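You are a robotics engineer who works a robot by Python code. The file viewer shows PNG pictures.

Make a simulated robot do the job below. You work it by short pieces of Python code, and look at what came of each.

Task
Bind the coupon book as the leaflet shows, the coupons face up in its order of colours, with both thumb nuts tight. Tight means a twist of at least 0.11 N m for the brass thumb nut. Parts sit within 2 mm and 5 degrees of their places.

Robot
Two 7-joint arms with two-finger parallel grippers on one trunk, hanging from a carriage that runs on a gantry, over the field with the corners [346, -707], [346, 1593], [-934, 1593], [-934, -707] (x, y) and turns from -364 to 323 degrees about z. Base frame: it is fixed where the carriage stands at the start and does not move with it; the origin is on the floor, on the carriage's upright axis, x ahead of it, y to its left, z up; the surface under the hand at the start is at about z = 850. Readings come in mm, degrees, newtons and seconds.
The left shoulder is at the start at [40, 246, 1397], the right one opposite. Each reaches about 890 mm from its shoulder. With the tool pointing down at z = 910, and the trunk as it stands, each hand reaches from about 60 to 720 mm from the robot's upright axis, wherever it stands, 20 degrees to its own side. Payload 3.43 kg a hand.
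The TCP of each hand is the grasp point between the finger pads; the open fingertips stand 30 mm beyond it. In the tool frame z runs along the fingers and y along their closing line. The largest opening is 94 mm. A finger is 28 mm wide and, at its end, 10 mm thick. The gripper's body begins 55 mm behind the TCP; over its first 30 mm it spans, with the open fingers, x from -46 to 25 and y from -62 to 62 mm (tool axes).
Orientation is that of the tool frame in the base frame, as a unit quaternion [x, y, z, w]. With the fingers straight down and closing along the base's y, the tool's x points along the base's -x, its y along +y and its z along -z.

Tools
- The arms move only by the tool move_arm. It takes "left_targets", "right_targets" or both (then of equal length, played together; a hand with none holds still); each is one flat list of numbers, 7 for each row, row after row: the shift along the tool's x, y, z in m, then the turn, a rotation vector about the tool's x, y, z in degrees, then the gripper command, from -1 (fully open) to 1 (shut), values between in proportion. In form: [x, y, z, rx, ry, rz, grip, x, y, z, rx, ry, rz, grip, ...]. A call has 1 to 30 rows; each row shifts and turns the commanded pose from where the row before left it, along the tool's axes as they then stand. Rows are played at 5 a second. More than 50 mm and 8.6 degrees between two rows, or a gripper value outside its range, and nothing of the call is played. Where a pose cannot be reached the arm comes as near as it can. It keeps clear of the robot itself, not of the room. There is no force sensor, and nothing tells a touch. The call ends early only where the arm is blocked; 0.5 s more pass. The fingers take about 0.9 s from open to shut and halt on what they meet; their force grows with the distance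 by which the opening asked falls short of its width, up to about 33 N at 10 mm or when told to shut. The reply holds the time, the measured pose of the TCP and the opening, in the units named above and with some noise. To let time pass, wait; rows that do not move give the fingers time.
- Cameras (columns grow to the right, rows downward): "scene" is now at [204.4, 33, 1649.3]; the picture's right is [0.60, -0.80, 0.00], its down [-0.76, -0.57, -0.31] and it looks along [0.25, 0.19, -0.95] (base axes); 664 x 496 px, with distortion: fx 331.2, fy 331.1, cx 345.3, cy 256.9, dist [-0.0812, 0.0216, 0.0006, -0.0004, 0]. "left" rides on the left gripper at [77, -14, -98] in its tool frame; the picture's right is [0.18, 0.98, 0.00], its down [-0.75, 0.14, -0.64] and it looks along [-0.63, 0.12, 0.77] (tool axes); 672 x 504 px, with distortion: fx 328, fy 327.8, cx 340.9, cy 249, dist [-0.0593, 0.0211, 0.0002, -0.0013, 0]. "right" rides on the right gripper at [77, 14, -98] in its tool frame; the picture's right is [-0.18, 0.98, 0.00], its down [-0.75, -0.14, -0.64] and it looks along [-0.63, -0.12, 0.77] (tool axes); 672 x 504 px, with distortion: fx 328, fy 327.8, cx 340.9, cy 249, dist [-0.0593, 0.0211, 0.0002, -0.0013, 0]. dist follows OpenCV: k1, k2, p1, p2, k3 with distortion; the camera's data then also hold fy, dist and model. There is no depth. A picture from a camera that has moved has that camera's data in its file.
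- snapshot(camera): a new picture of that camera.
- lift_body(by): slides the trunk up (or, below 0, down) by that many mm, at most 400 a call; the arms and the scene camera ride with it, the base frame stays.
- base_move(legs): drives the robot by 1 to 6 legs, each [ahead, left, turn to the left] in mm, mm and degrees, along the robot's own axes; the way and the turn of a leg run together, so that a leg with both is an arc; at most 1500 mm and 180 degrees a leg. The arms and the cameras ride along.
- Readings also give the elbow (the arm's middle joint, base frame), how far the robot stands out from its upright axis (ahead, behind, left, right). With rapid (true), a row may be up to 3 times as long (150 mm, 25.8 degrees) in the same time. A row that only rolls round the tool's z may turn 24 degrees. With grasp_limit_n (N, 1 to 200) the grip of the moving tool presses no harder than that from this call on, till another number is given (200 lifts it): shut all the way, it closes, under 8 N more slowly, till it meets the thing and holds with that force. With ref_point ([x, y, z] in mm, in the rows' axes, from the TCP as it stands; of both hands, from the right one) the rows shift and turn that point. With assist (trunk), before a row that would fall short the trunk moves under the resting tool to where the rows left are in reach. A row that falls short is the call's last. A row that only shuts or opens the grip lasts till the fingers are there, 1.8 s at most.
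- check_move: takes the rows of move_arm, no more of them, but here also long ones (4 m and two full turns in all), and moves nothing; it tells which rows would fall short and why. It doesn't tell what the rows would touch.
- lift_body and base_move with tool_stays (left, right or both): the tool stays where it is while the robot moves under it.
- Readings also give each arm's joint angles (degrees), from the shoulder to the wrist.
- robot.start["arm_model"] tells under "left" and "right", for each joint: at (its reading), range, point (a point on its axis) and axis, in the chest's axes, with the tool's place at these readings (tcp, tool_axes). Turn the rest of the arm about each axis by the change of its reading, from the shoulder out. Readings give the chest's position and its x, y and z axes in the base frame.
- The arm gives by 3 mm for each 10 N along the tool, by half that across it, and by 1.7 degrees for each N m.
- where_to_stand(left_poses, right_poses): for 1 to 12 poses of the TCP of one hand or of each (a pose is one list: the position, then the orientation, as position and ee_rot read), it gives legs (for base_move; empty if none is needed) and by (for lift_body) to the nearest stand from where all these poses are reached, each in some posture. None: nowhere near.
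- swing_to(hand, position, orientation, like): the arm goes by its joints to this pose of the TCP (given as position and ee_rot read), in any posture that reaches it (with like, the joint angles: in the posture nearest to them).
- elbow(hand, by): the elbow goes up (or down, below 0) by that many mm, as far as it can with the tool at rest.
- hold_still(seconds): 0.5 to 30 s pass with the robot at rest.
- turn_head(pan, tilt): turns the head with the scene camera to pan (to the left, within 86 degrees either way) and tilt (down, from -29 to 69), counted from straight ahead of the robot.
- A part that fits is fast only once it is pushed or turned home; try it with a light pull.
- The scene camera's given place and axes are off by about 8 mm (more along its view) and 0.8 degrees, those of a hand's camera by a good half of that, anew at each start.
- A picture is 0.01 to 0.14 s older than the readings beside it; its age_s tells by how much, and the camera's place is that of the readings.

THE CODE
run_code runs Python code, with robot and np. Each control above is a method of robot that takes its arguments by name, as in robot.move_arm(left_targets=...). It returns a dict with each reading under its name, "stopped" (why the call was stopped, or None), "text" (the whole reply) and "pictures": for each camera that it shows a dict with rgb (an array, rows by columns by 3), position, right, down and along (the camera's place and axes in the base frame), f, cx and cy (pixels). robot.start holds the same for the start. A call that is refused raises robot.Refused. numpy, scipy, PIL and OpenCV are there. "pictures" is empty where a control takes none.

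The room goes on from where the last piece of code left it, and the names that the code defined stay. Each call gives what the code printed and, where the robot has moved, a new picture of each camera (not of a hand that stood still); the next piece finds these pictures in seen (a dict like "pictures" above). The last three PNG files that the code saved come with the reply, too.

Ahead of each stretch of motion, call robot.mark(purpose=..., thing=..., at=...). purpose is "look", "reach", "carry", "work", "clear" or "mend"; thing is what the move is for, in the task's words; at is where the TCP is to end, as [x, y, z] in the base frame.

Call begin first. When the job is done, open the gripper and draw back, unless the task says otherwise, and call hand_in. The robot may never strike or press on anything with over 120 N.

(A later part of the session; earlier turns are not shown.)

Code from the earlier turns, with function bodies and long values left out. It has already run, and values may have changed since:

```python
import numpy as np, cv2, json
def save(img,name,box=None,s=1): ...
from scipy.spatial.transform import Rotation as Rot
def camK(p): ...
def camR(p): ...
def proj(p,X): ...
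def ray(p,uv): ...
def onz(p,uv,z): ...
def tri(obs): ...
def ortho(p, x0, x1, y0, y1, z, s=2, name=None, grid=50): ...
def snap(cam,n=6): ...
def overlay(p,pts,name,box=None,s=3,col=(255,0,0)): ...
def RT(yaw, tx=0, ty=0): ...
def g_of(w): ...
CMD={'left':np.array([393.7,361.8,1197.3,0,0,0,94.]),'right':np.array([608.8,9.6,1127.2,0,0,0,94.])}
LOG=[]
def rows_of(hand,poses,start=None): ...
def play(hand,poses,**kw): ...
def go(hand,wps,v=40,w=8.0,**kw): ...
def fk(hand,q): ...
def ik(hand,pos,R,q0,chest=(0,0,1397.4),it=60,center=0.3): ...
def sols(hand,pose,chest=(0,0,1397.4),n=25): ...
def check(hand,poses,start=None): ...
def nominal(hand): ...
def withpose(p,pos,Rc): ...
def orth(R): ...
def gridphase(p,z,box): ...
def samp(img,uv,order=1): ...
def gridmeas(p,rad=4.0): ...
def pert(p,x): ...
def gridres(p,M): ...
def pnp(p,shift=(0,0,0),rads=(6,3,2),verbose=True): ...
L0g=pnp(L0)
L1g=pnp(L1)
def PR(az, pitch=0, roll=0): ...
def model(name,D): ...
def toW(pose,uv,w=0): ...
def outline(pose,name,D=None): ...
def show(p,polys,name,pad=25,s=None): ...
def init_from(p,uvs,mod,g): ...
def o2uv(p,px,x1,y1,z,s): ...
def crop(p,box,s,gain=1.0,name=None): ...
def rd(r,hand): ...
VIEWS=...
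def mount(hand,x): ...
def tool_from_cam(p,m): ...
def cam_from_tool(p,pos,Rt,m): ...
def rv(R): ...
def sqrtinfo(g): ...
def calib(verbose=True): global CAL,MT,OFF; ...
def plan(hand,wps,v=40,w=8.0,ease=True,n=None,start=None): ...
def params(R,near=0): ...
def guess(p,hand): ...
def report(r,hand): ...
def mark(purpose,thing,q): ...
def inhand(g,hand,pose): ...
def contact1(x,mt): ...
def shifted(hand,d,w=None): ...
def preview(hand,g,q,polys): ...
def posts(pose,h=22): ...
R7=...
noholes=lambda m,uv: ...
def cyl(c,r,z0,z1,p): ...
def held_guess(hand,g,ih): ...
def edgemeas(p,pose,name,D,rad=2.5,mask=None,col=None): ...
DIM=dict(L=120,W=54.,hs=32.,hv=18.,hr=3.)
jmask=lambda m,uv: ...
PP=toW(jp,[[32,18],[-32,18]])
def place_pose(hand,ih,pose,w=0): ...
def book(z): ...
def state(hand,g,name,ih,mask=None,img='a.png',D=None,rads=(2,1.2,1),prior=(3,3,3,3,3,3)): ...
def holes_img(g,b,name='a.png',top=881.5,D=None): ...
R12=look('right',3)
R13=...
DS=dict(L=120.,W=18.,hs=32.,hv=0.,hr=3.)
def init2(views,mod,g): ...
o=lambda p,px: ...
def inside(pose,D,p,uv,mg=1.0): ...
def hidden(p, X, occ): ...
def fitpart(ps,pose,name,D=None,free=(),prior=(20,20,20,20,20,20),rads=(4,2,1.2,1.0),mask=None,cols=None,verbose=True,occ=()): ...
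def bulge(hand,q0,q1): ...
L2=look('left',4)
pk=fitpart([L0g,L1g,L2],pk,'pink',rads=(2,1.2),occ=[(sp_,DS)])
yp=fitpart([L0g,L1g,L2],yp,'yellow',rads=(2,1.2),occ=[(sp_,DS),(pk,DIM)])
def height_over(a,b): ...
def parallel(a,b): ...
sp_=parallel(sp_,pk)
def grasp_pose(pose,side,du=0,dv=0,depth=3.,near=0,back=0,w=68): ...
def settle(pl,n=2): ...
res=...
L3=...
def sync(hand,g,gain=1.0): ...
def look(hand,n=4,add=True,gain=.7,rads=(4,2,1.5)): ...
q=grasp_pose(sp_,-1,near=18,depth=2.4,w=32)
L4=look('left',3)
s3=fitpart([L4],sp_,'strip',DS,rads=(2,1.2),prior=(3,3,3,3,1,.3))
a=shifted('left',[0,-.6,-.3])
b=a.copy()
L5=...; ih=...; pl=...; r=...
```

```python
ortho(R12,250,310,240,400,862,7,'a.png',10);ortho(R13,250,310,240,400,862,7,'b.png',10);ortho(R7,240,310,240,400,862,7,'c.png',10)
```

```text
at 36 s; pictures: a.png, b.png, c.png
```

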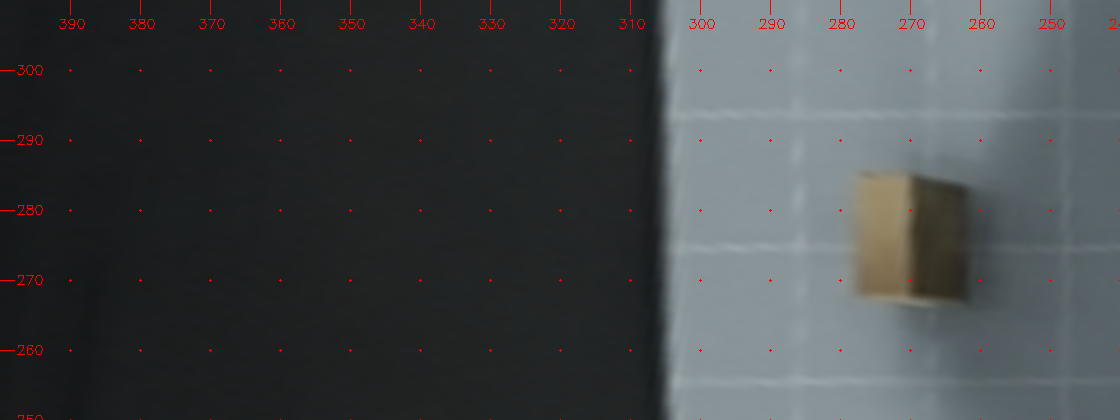

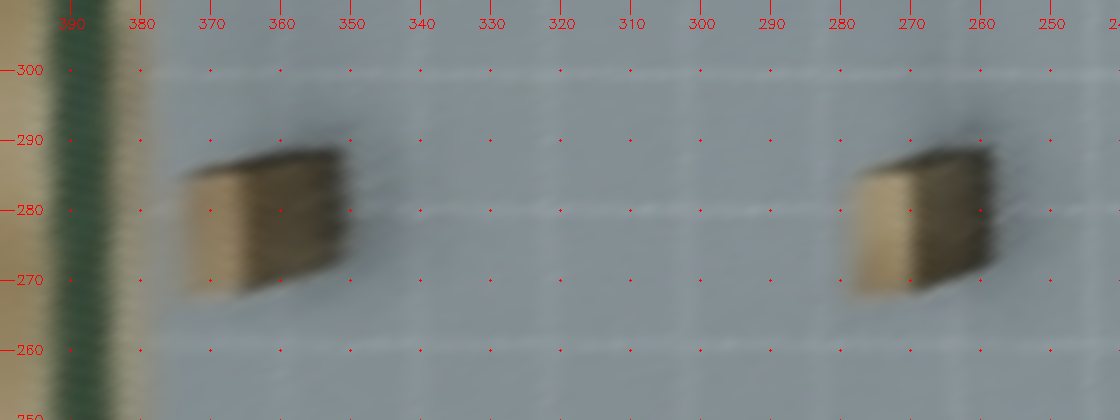

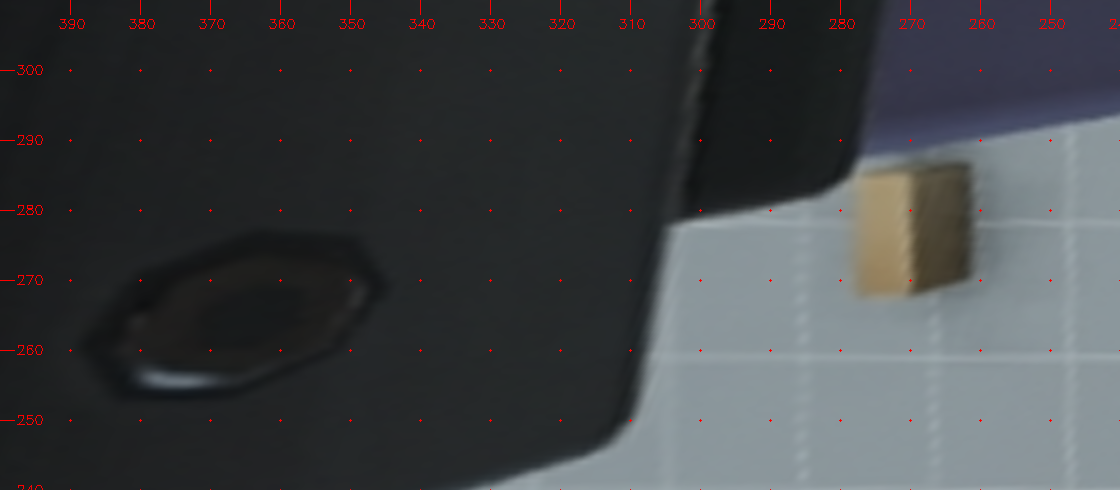

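```python
q=place_pose('left',ih,np.array([276.5,322,865.3,-90,0,0]))
b=q.copy();b[6]=32
r=play('left',np.vstack([plan('left',[q],v=8),[b]]))
mark('reach','pink coupon (lies on the yellow one)',grasp_pose(pk,-1,dv=-4.5,near=29))
g1=grasp_pose(pk,-1,dv=-4.5,near=29,depth=2,back=12,w=78)
pl=plan('left',[b+[0,0,16,0,0,0,0],np.r_[b[:3]+[15,12,32],-78,0,0,78],np.r_[410,415,922,20,4,4,78],g1],v=28,w=8.2)
res=check('left',pl)
if 'every row' in res['text']:
    r=play('left',settle(pl,1));L6=look('left',4)
    p2=fitpart([L6],pk,'pink',rads=(3,2,1.2),prior=(3,3,3,3,3,3));inhand(L6,'left',p2);inhand(L6,'left',pk)
    y2=fitpart([L6],yp,'yellow',rads=(3,2,1.2),prior=(3,3,3,3,1,1),occ=[(p2,DIM)])
    show(L6,outline(p2,'pink')+outline(y2,'yellow'),'a.png')
```

```text
left t 37.8 stopped None pos [276.22 322.41 892.13] err [-0.6  0.5  0.3] rerr [-0.16 -0.1  -0.13] grip 32.3 J [67.5, 35.6, -117.0, 101.3, -52.6, -24.9, 61.4] elbow [240.0, 559.7, 1323.6] chest z 1449.0
every row is in reach
left t 41.7 stopped None pos [428.12 423.61 898.03] err [-0.3 -0.   1.1] rerr [ 0.06  0.15 -0.  ] grip 77.5 J [59.9, 38.4, -92.0, 66.6, -60.3, -4.9, 144.0] elbow [224.3, 568.3, 1306.7] chest z 1449.0
n 42 36 rms 0.03 dpos [0.41 0.55 0.77] drot [-0.03 -0.02  0.04] sd [0.13 0.17 0.19 0.06 0.05 0.02]
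vision pose [428.1  424.31 897.12  29.29   5.47   6.13  78.  ] minus cmd [-0.36  0.66  0.16  0.02  0.14  0.14]
pink [424.45 422.5  857.01  28.94   5.98  -6.47] {} n [99] mad 0.12 sd [0.03 0.03 0.11 0.03 0.08 0.22]
in hand: centre [-0.24  4.04 40.11] rot [ 0.98 -0.14  0.07]
in hand: centre [-0.11  3.87 40.22] rot [-0.14 -0.14  0.02]
yellow [ 396.24  412.4   857.14 -138.57   -7.06    4.45] {} n [24] mad 0.06 sd [0.8  0.87 0.81 0.18 0.86 0.91]
at 42 s; pictures: scene, left, a.png
```

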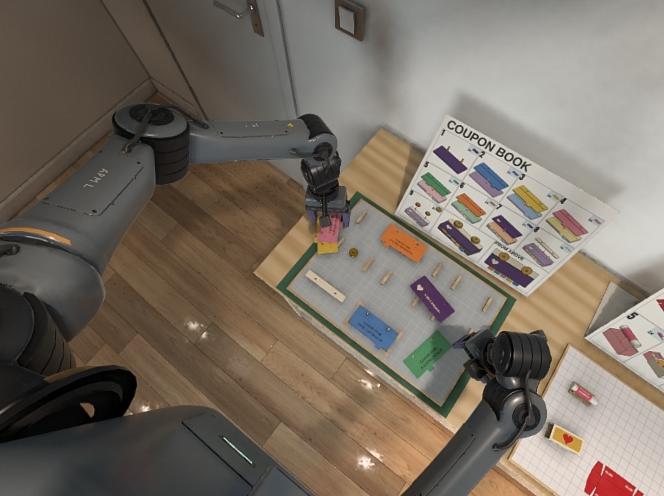

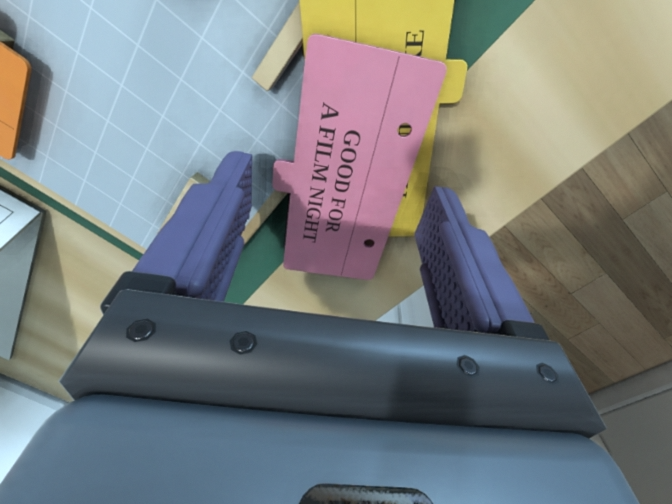

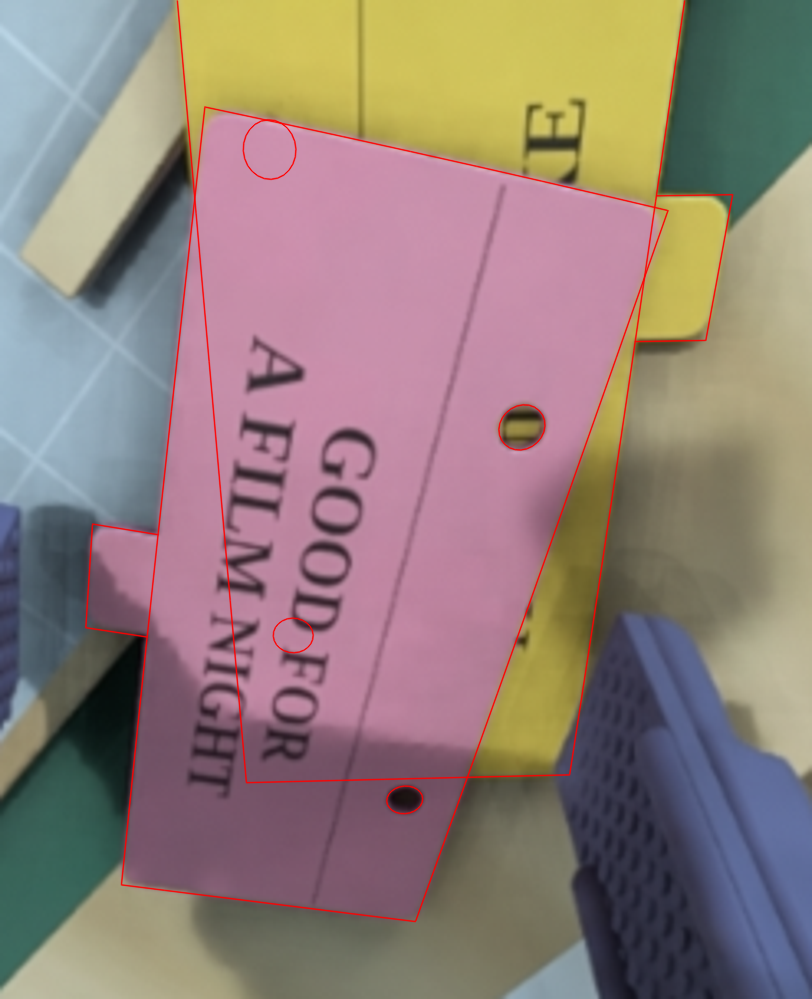

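```python
p3=fitpart([L5,L6],p2,'pink',rads=(1.5,1.2),prior=(3,3,3,3,3,3))
y3=fitpart([L0g,L1g,L2,L3,L4,L5,L6],yp,'yellow',rads=(1.5,1.2),occ=[(p2,DIM),(sp_,DS)])
print([height_over(np.r_[toW(p3,[[u,v]])[0],0,0,0],y3).round(2) for u,v in((0,27),(-60,27),(-60,-27),(0,-27))])
q=grasp_pose(p3,-1,dv=-4.5,near=29,depth=1.8,w=78)
r=go('left',[q],v=6);L7=look('left',3)
p4=fitpart([L7],p3,'pink',rads=(2,1.2),prior=(3,3,3,3,3,3));inhand(L7,'left',p4);inhand(L7,'left',p3);
```

```text
pink [424.48 422.49 856.94  28.93   5.96  -6.23] {} n [19, 101] mad 0.1 sd [0.03 0.02 0.05 0.03 0.04 0.14]
yellow [ 396.19  412.32  857.45 -138.56   -7.13    4.62] {} n [37, 35, 34, 23, 23, 13, 24] mad 0.09 sd [0.03 0.04 0.07 0.03 0.08 0.22]
[np.float64(1.97), np.float64(1.97), np.float64(2.14), np.float64(2.14)]
left t 42.8 stopped None pos [430.12 423.01 885.43] err [2.4 0.3 0.1] rerr [-0.18 -0.01  0.09] grip 77.5 J [59.3, 37.2, -93.5, 64.4, -58.0, -3.9, 143.2] elbow [222.9, 565.2, 1300.0] chest z 1451.0
n 41 35 rms 0.032 dpos [ 0.75 -0.76  0.62] drot [-0.   -0.06  0.02] sd [0.1  0.13 0.16 0.06 0.04 0.02]
vision pose [428.72 422.86 884.93  29.15   5.95   5.96  78.  ] minus cmd [ 0.97  0.17 -0.38 -0.11 -0.26 -0.01]
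pink [424.49 422.49 856.91  28.93   6.02  -6.31] {} n [97] mad 0.11 sd [0.03 0.03 0.1  0.03 0.08 0.27]
in hand: centre [ 0.96  4.66 27.94] rot [ 0.34  0.06 -0.1 ]
in hand: centre [ 0.97  4.66 27.91] rot [ 0.27 -0.   -0.1 ]
at 43 s; pictures: scene, left
```

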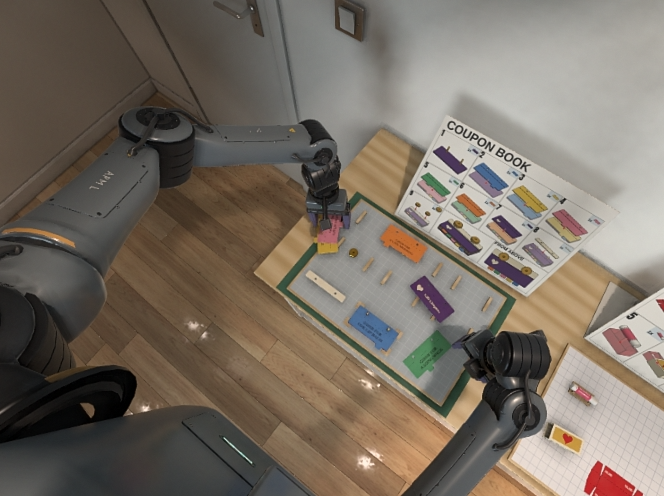

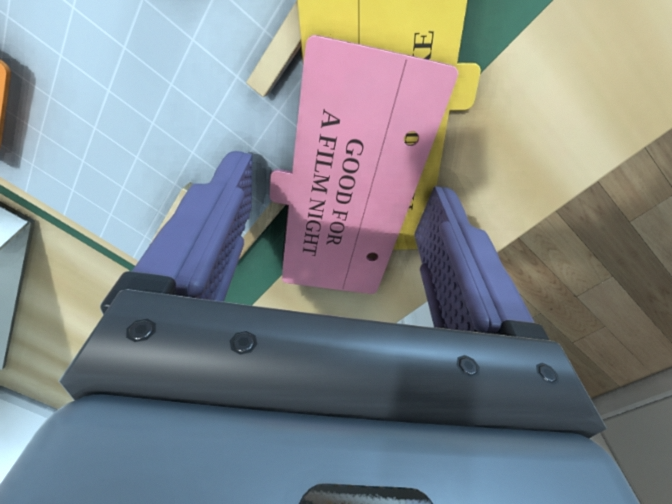

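```python
ortho(L3,340,440,180,340,862,6,'b.png',10)
b=CMD['left'].copy();b[6]=0
r=play('left',[b],grasp_limit_n=10)
if 60<r['left_grip_width']<65:
    mark('carry','pink coupon, onto free rails',[388,234,892])
    r=go('left',[shifted('left',[0,0,-16])],v=8);L8=look('left',3)
    ih=inhand(L7,'left',p4)
    p5,ih=state('left',L8,'pink',ih)
ortho(R13,340,440,20,340,862,4,'c.png',10)
```

```text
left t 44.3 stopped None pos [430.12 422.91 885.33] err [1.7 0.1 0.3] rerr [ 0.01 -0.01  0.02] grip 62.4 J [59.3, 37.2, -93.5, 64.4, -58.0, -3.9, 143.2] elbow [222.5, 562.1, 1301.9] chest z 1450.9
left t 45.7 stopped None pos [427.12 425.21 901.13] err [-1.9  0.1  0.3] rerr [ 0.01 -0.01  0.02] grip 62.0 J [60.3, 39.1, -92.6, 67.6, -59.7, -4.5, 144.3] elbow [223.9, 576.8, 1308.6] chest z 1450.9
n 44 38 rms 0.035 dpos [ 0.26  0.2  -0.32] drot [ 0.12 -0.03 -0.03] sd [0.13 0.17 0.18 0.06 0.05 0.02]
vision pose [428.17 425.63 900.92  29.15   5.96   5.94   0.  ] minus cmd [-0.89  0.55  0.05 -0.03 -0.07 -0.03]
in hand: centre [ 0.96  4.66 27.94] rot [ 0.34  0.06 -0.1 ]
pink [423.89 425.11 873.2   28.82   5.57  -6.23] {} n [99] mad 0.17 sd [0.04 0.03 0.1  0.03 0.08 0.24]
in hand: centre [ 1.12  4.52 27.67] rot [ 0.25 -0.36  0.06]
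holes minus posts [160.98 325.53 105.19 230.82] z [868.14 874.36]
at 46 s; pictures: scene, left, b.png, a.png, c.png
```

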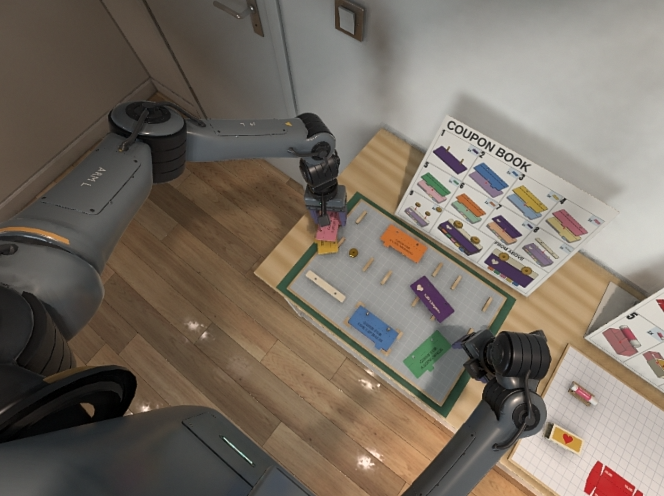

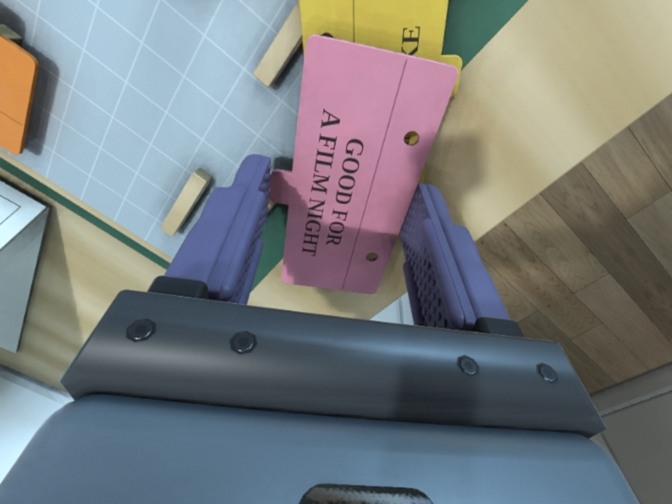

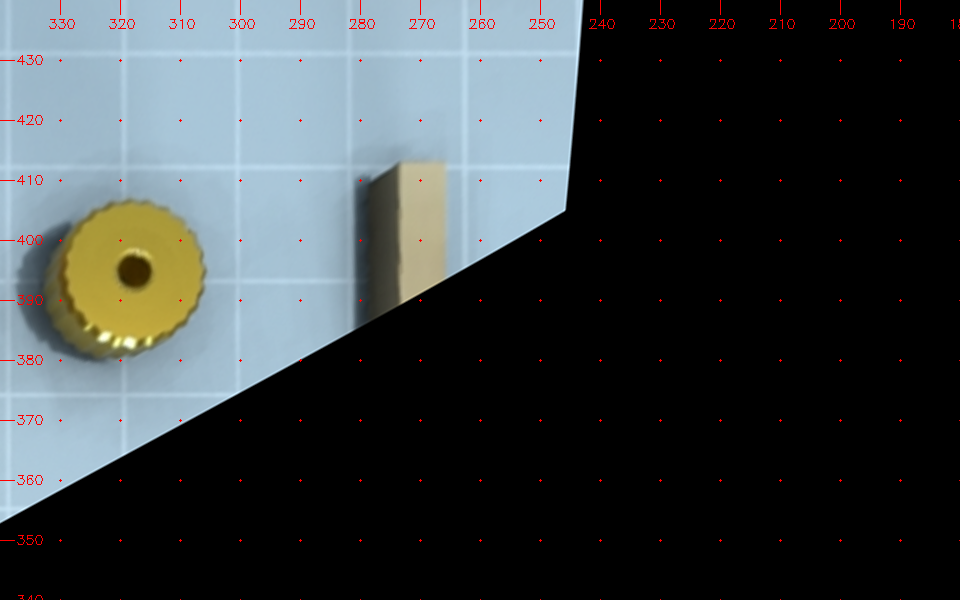

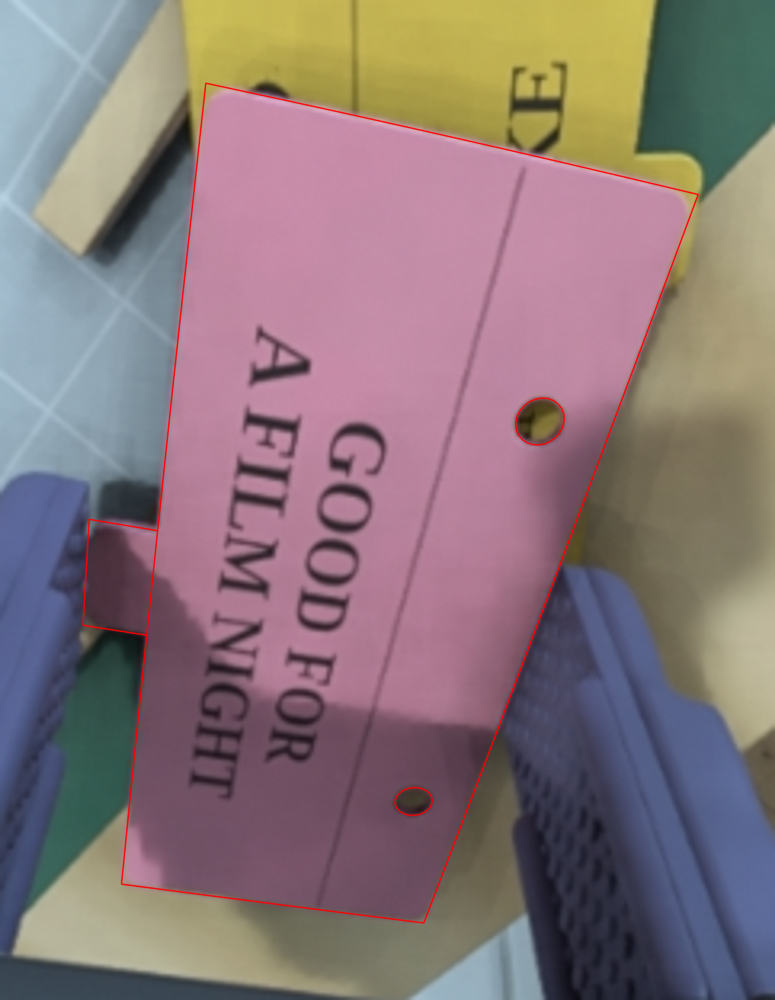

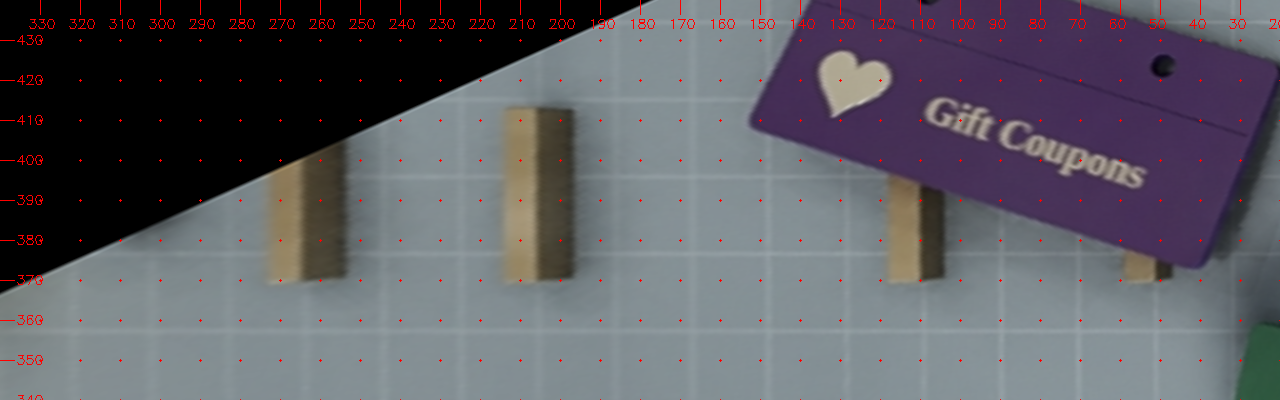

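```python
q=place_pose('left',ih,np.array([391.5,236,864.6,-90,0,0]));q[3]-=360*np.round((q[3]+90)/360);print(q)
pl=plan('left',[[420,400,915,10,3,3,0],np.r_[q[:3]+[2,12,20],-84,0,0,0],q+[0,0,5,0,0,0,0]],v=28,w=8.2)
pl=np.vstack([pl,[q+[0,0,2,0,0,0,0]],[q]])
res=check('left',pl)
if 'every row' in res['text']:
    r=play('left',pl);L9=look('left',3)
    p5,ih=state('left',L9,'pink',ih,img=None)
```

```text
[386.87 234.71 892.24 -89.94  -0.25   0.36   0.  ]
every row is in reach
left t 49.6 stopped None pos [388.42 233.51 892.53] err [ 1.6 -1.2  0.3] rerr [-0.16  0.21 -0.27] grip 62.0 J [71.4, 13.9, -117.6, 75.0, -54.9, -10.3, 62.5] elbow [292.3, 442.9, 1331.3] chest z 1451.4
n 54 50 rms 0.081 dpos [ 0.57 -1.02 -0.01] drot [-0.12  0.02  0.03] sd [0.07 0.06 0.03 0.03 0.02 0.01]
vision pose [387.61 232.72 892.53 -89.69  -0.47   0.38   0.  ] minus cmd [ 0.74 -1.98  0.29  0.25 -0.22  0.03]
pink [392.32 233.82 864.78 -89.76   0.21   0.15] {} n [102] mad 0.14 sd [0.02 0.03 0.09 0.03 0.07 0.21]
in hand: centre [ 0.89  4.49 27.79] rot [ 0.32 -0.17  0.07]
holes minus posts [128.44  71.38 128.19  71.38] z [864.71 864.94]
at 50 s; pictures: scene, left
```

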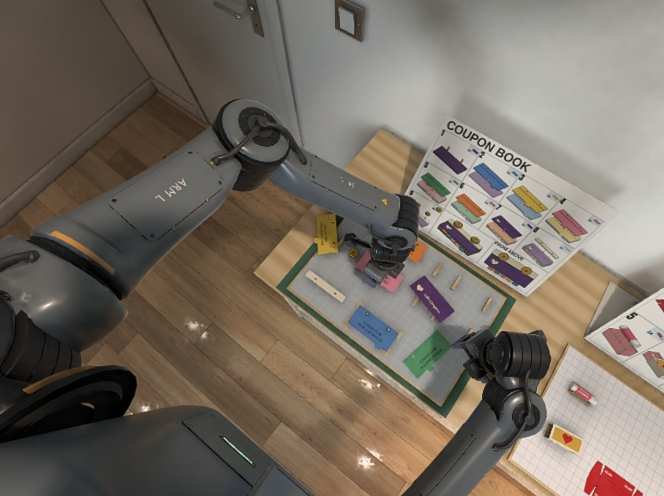

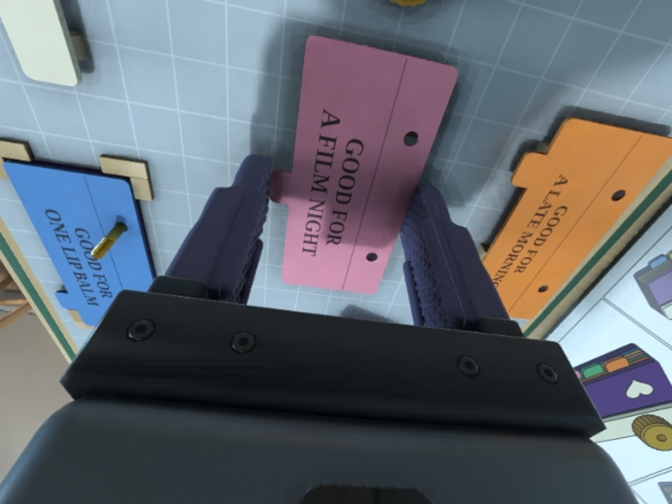

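```python
a=CMD['left']+[0,0,-.4,0,0,0,0];b=a.copy();b[6]=72
r=play('left',[a,b])
mark('reach','yellow coupon',grasp_pose(y3,-1,du=-7,near=-140))
g1=grasp_pose(y3,-1,du=-7,near=-140,depth=2.7,back=12,w=72);print(g1)
pl=plan('left',[b+[0,2,18,0,0,0,0],[393,320,922,-112,-2,-3,72],g1+[0,-4,14,2,0,0,0],g1],v=30,w=8.2)
res=check('left',pl)
if 'every row' in res['text']:
    r=play('left',settle(pl,1));L10=look('left',4)
    y4=fitpart([L10],y3,'yellow',rads=(3,2,1.2),prior=(3,3,3,3,3,3));inhand(L10,'left',y4);inhand(L10,'left',y3)
    show(L10,outline(y4,'yellow'),'a.png')
```

```text
left t 50.5 stopped None pos [388.12 233.81 892.43] err [0.7 0.5 0.4] rerr [-0.    0.19 -0.09] grip 72.5 J [71.4, 13.9, -117.6, 75.0, -54.9, -10.4, 62.5] elbow [288.4, 439.6, 1333.2] chest z 1451.4
[ 402.95  422.5   895.45 -138.27   -4.59   -7.14   72.  ]
every row is in reach
left t 52.8 stopped None pos [403.82 422.21 898.13] err [ 0.9 -0.3  2.7] rerr [0.07 0.   0.13] grip 72.5 J [77.8, 37.2, -127.6, 78.3, -40.2, 6.2, -4.8] elbow [251.4, 572.7, 1370.3] chest z 1450.6
n 71 69 rms 0.103 dpos [-1.   -0.72 -0.43] drot [-0.12  0.12 -0.1 ] sd [0.07 0.05 0.07 0.02 0.02 0.01]
vision pose [ 403.01  421.52  897.25 -138.44   -4.52   -7.14   72.  ] minus cmd [ 0.05 -0.98  1.8  -0.17  0.07 -0.  ]
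yellow [ 396.29  411.81  857.06 -138.66   -6.08    6.52] {} n [98] mad 0.1 sd [0.03 0.04 0.09 0.03 0.07 0.27]
in hand: centre [-6.37 -0.41 41.4 ] rot [-1.98  1.06  0.04]
in hand: centre [-6.16 -0.82 40.94] rot [-0.09  0.02 -0.17]
at 53 s; pictures: scene, left, a.png
```

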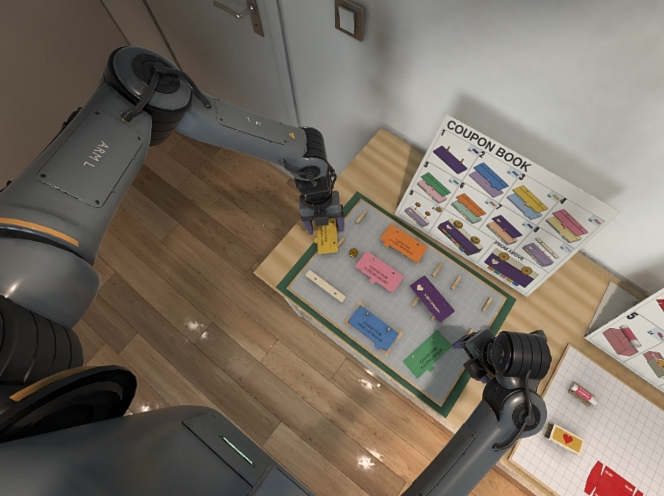

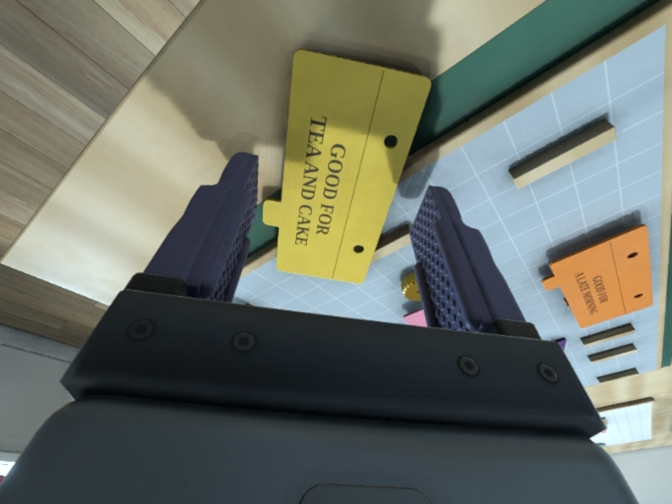

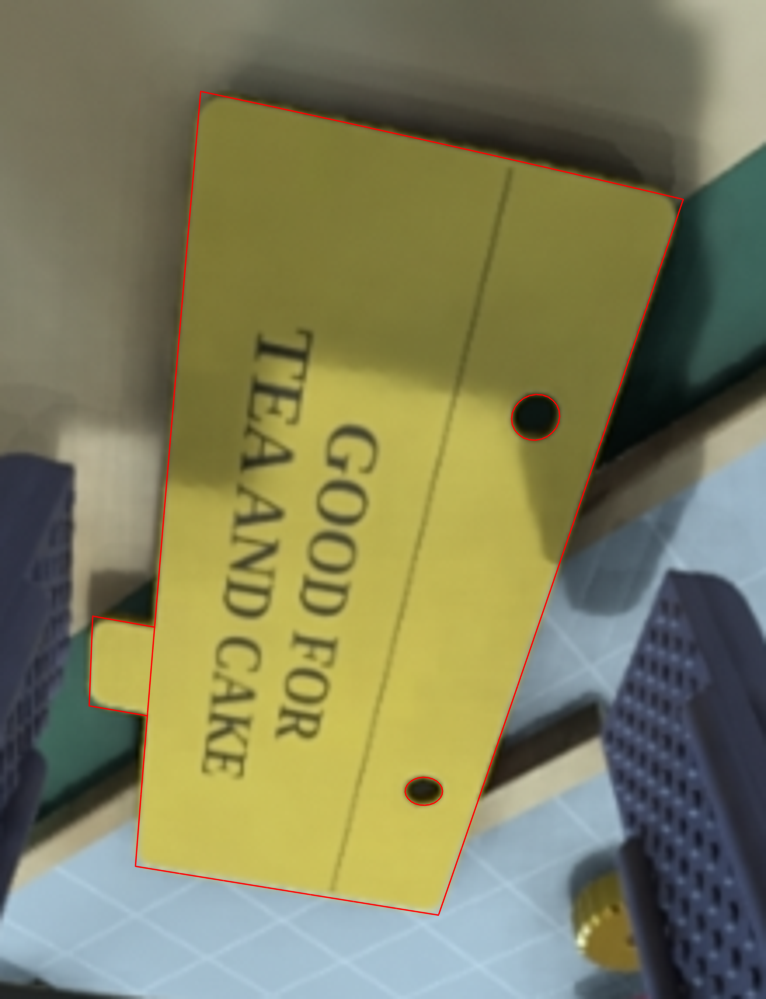

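```python
q=grasp_pose(y4,-1,du=-7.5,near=-140,depth=2.8,w=72)
r=play('left',settle(plan('left',[q],v=6),1));L11=look('left',3)
y5=fitpart([L11],y4,'yellow',rads=(2,1.2),prior=(3,3,3,3,3,3));ih=inhand(L11,'left',y5);inhand(L11,'left',y4);
```

```text
left t 53.8 stopped None pos [401.82 421.91 883.93] err [-0.2  1.   0.8] rerr [ 0.22 -0.34 -0.09] grip 72.5 J [75.7, 37.5, -127.3, 77.5, -37.2, 4.8, -5.5] elbow [247.7, 572.1, 1362.6] chest z 1450.6
n 45 44 rms 0.127 dpos [-0.61 -0.49  0.22] drot [-0.08  0.11 -0.07] sd [0.09 0.08 0.1  0.03 0.02 0.02]
vision pose [ 402.1   420.89  883.38 -138.28   -6.27   -6.47   72.  ] minus cmd [ 0.1  -0.06  0.24  0.04  0.22 -0.38]
yellow [ 396.33  411.84  857.06 -138.67   -6.04    6.6 ] {} n [99] mad 0.11 sd [0.03 0.04 0.08 0.03 0.06 0.2 ]
in hand: centre [-7.29 -0.03 27.47] rot [-0.3   0.41  0.08]
in hand: centre [-7.33 -0.04 27.48] rot [-0.21  0.37  0.07]
at 54 s; pictures: scene, left
```

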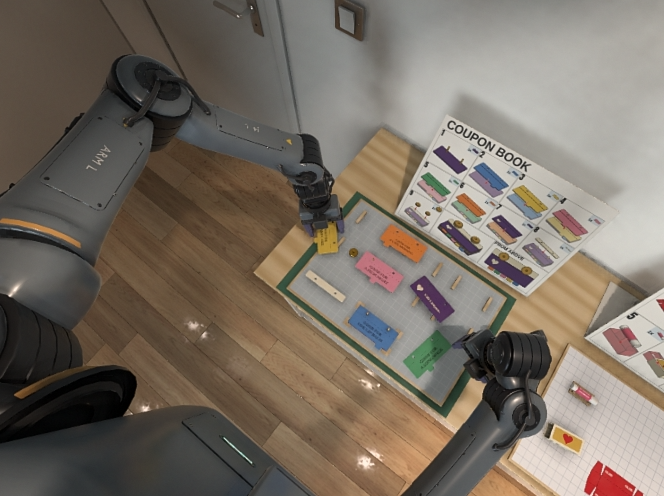

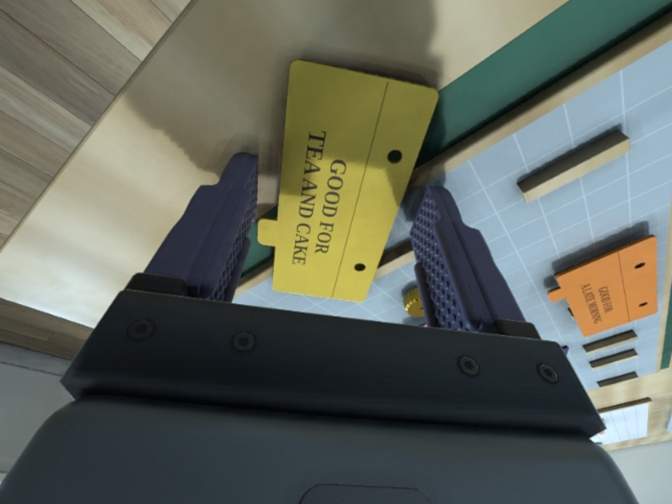

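```python
def place_pose(hand,ih,pose,w=0,near=None):
    t,Rp=ih;R=PR(*pose[3:6])@Rp.T
    return np.r_[pose[:3]-R@t,params(R,CMD[hand][3] if near is None else near),w]
b=CMD['left'].copy();b[6]=0
r=play('left',[b],grasp_limit_n=10)
if 52<r['left_grip_width']<55:
    q=place_pose('left',ih,book(886.5),near=-90);mark('carry','yellow coupon',q-[0,0,24,0,0,0,0])
    pl=plan('left',[shifted('left',[0,0,-18]),[365,345,924,-120,-3,-3,0],q+[6,12,10,0,0,0,0],q],v=30,w=8.2)
    res=check('left',list(pl)+[q-[0,0,25,0,0,0,0]])
    if 'every row' in res['text']:
        r=play('left',settle(pl,2));L12=look('left',4)
        b4,ih=state('left',L12,'yellow',ih,img='b.png');holes_img(L12,b4,top=882)
```

```text
left t 55.9 stopped None pos [401.62 422.11 883.83] err [-0.5  1.2  0.5] rerr [-0.07 -0.01  0.01] grip 53.5 J [75.7, 37.6, -127.2, 77.6, -37.1, 4.8, -5.6] elbow [248.0, 571.5, 1363.6] chest z 1450.6
every row is in reach
left t 58.8 stopped None pos [265.22 173.11 912.33] err [ 1.1  3.1 -1.6] rerr [-0.3   0.09 -0.23] grip 53.5 J [65.0, 13.5, -111.0, 93.8, -63.9, -25.8, 78.6] elbow [279.0, 436.9, 1298.6] chest z 1452.2
n 67 60 rms 0.066 dpos [-0.21  0.21 -0.83] drot [-0.09  0.1  -0.09] sd [0.05 0.07 0.08 0.02 0.02 0.01]
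vision pose [266.3  172.53 911.41 -89.73   0.04  -0.39   0.  ] minus cmd [ 2.13  2.53 -2.51  0.17 -0.26  0.03]
yellow [266.23 165.17 884.46 -89.73  -0.2    1.04] {} n [101] mad 0.13 sd [0.02 0.04 0.08 0.03 0.06 0.18]
in hand: centre [-7.18 -0.09 27.  ] rot [-1.08  0.18  0.  ]
holes minus posts [2.35 2.73 2.07 2.73] z [884.9  884.67]
at 59 s; pictures: scene, left, b.png, a.png
```

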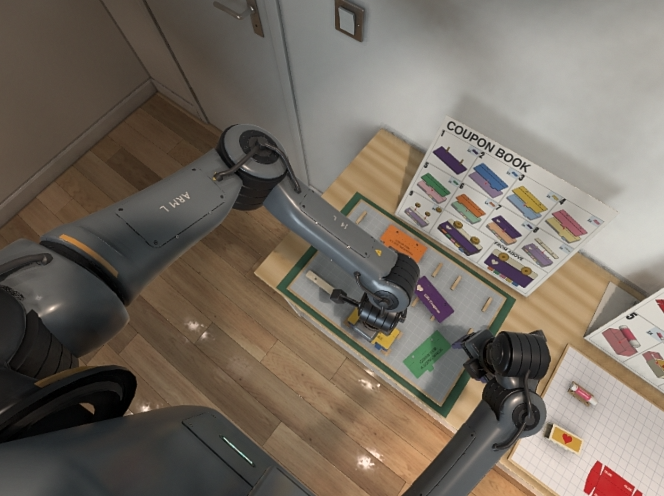

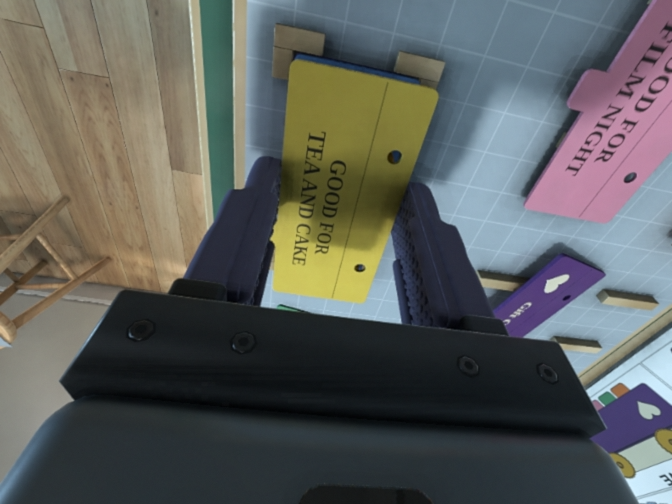

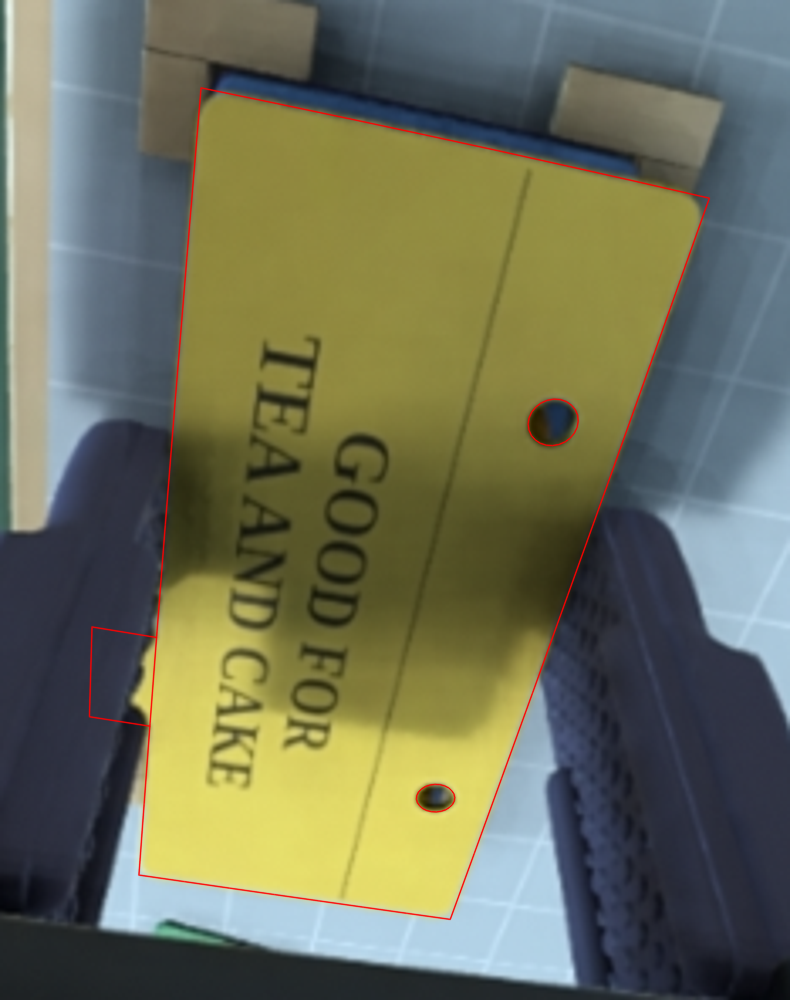

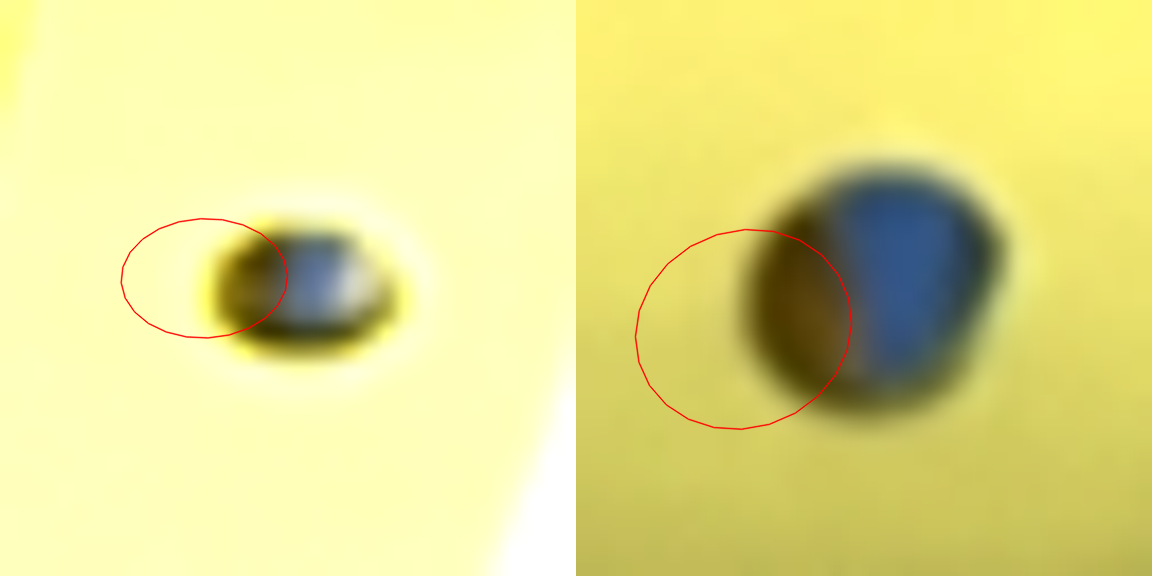

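```python
def soften(ih,k=.5):
    t,Rp=ih;s=1 if Rp[0,0]>0 else -1;Dg=np.diag([s,-s,-1.]);v=rv(Rp@Dg);v[0]*=k
    return t,Rot.from_rotvec(v,degrees=True).as_matrix()@Dg
q=place_pose('left',soften(ih),book(885.3))
r=play('left',[q,q]);L13=look('left',3)
b4,ih=state('left',L13,'yellow',ih,img=None);holes_img(L13,b4,top=882)
```

```text
left t 59.6 stopped None pos [263.32 171.01 912.13] err [-1.   1.2 -0.1] rerr [-0.13 -0.06  0.02] grip 53.5 J [64.9, 12.9, -110.9, 93.5, -64.4, -25.6, 78.7] elbow [277.3, 432.0, 1299.2] chest z 1452.2
n 60 54 rms 0.089 dpos [ 0.58 -0.49 -0.49] drot [-0.03  0.01 -0.01] sd [0.05 0.08 0.11 0.03 0.02 0.01]
vision pose [263.3  169.42 911.23 -90.1    0.44  -0.22   0.  ] minus cmd [-1.05 -0.36 -1.05 -0.11 -0.1  -0.04]
yellow [263.02 162.08 884.23 -90.09  -0.05   0.7 ] {} n [100] mad 0.14 sd [0.03 0.04 0.08 0.03 0.06 0.19]
in hand: centre [-7.23 -0.06 27.03] rot [-1.14  0.17 -0.01]
holes minus posts [-1.05 -0.47 -0.94 -0.47] z [884.48 884.42]
at 60 s; pictures: scene, left, a.png
```

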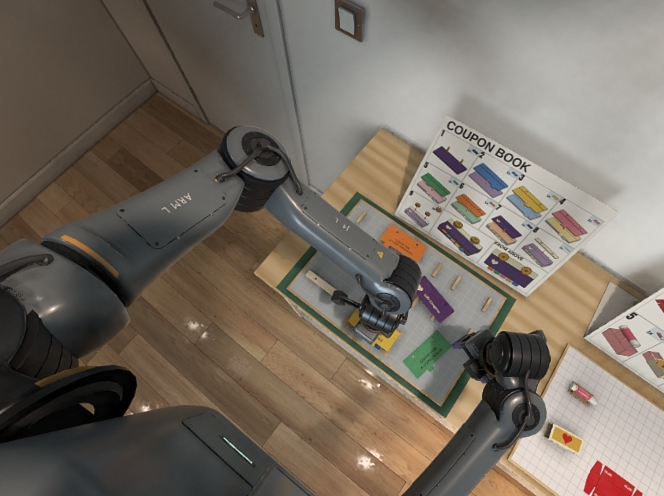

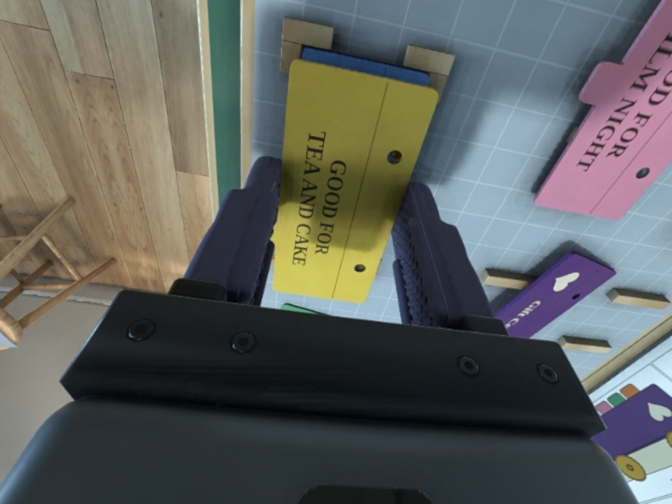

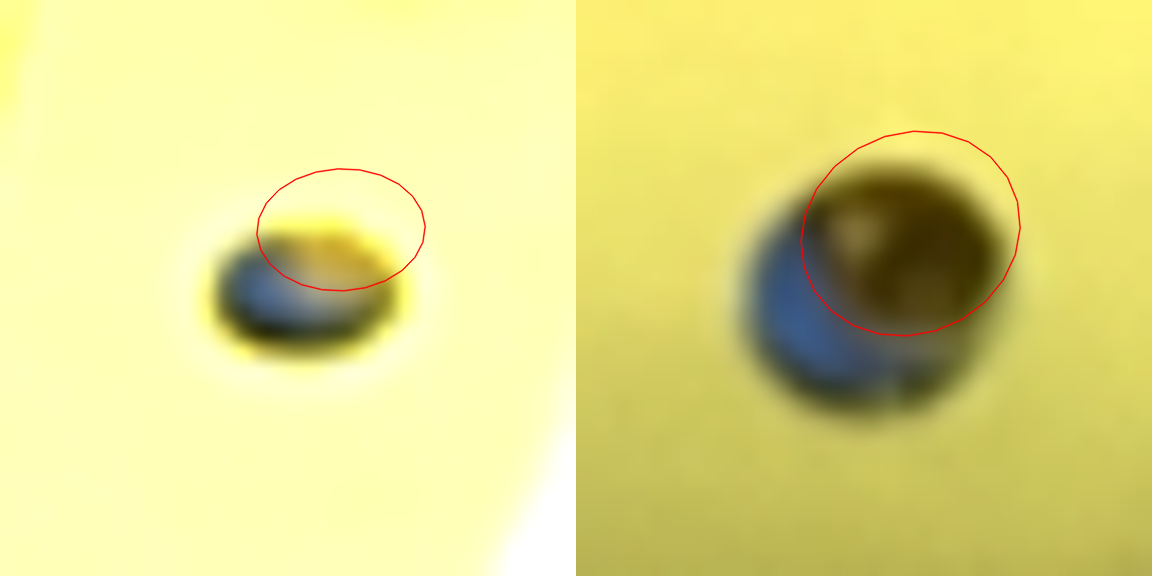

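```python
qs=[place_pose('left',soften(ih),book(z))+[0,-.2,0,0,0,0,0] for z in(884.6,884.2,882.8,881,878.5)]
r=play('left',qs);L14=look('left',3,gain=.5)
b4,ih2=state('left',L14,'yellow',ih,mask=noholes,img=None);holes_img(L14,b4,top=882)
```

```text
left t 61.0 stopped None pos [263.72 169.31 908.03] err [-0.6 -0.3  2.5] rerr [-0.17 -0.07  0.  ] grip 53.5 J [64.5, 12.7, -111.1, 92.6, -63.9, -25.6, 78.1] elbow [279.8, 429.3, 1294.9] chest z 1452.2
n 60 49 rms 0.065 dpos [-0.46 -0.36  0.69] drot [-0.08  0.16  0.07] sd [0.06 0.09 0.1  0.03 0.02 0.01]
vision pose [263.87 168.57 906.87 -90.06   0.47  -0.27   0.  ] minus cmd [-0.47 -1.06  1.36 -0.06 -0.1  -0.1 ]
yellow [263.62 161.18 879.87 -90.03  -0.07   0.52] {} n [72] mad 0.11 sd [0.03 0.05 0.09 0.04 0.07 0.23]
in hand: centre [-7.26 -0.03 27.04] rot [-0.99  0.21 -0.02]
holes minus posts [-0.42 -1.35 -0.37 -1.35] z [880.07 880.  ]
at 61 s; pictures: scene, left, a.png
```

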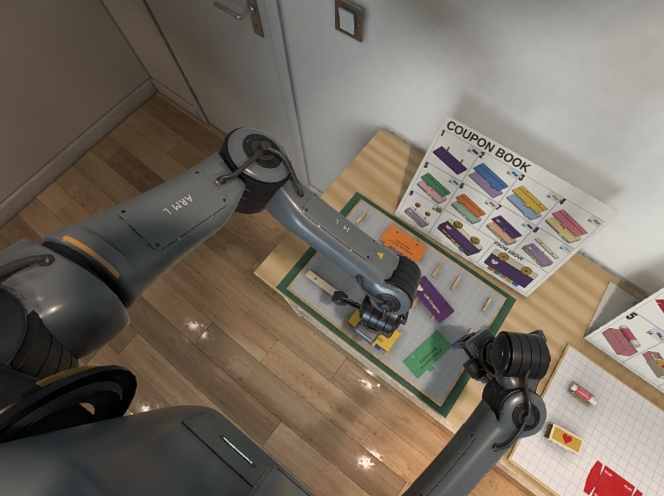

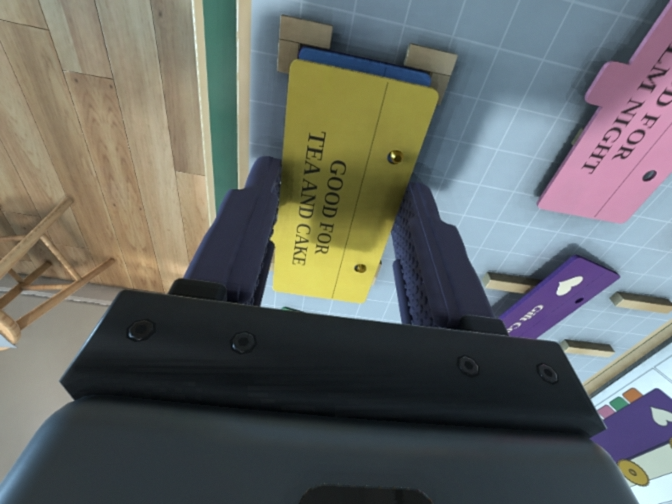

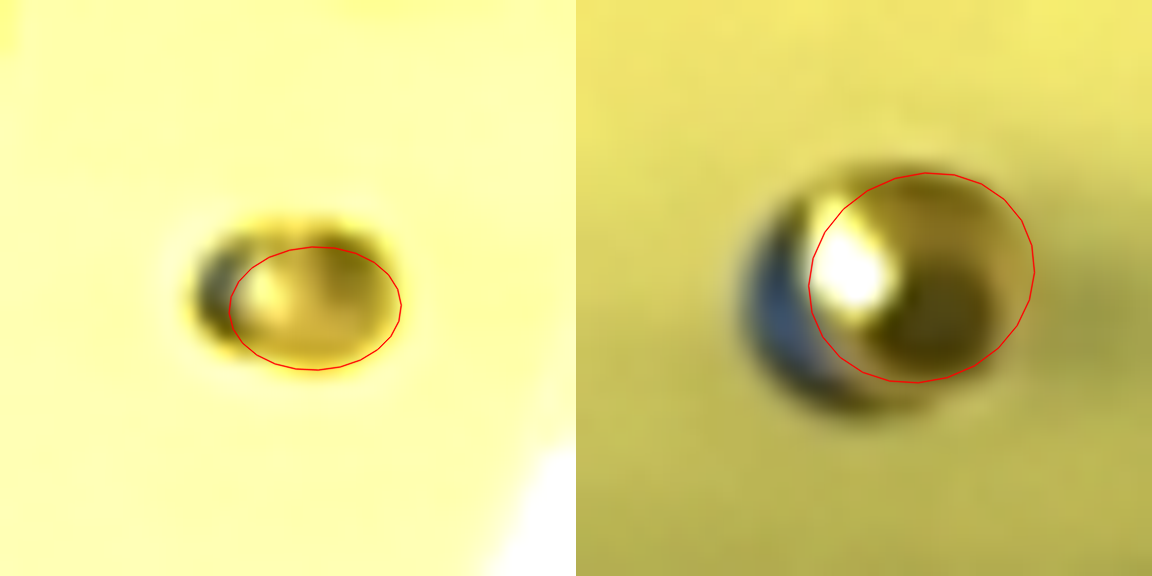

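```python
qs=[place_pose('left',soften(ih),book(z))+[0,-.5,0,0,0,0,0] for z in(877,873,868,864.5,862.8,862.8)]
r=play('left',qs);L15=look('left',3,gain=.5)
b4,ih2=state('left',L15,'yellow',ih,mask=noholes,img=None)
overlay(L15,cyl(PP[0],2.5,863,882,L15)+cyl(PP[1],2.5,863,882,L15),'a.png',(330,130,440,320),6)
```

```text
left t 62.3 stopped None pos [264.02 169.81 890.93] err [-0.3  0.5  1.1] rerr [-0.17 -0.07  0.  ] grip 53.5 J [62.9, 12.2, -112.0, 89.8, -61.7, -25.9, 75.6] elbow [272.8, 427.0, 1287.9] chest z 1452.2
n 42 36 rms 0.067 dpos [ 0.14 -0.54  0.03] drot [-0.14  0.09 -0.04] sd [0.08 0.11 0.11 0.04 0.03 0.02]
vision pose [264.1  169.62 889.64 -90.14   0.51  -0.3    0.  ] minus cmd [-0.24  0.29 -0.17 -0.14 -0.06 -0.13]
yellow [263.81 162.12 862.59 -90.14   0.02   0.29] {} n [73] mad 0.1 sd [0.03 0.04 0.08 0.03 0.08 0.27]
in hand: centre [-7.36 -0.04 27.09] rot [-0.8   0.32  0.01]
holes minus posts [-0.29 -0.45 -0.12 -0.45] z [862.67 862.69]
at 62 s; pictures: scene, left, a.png
```

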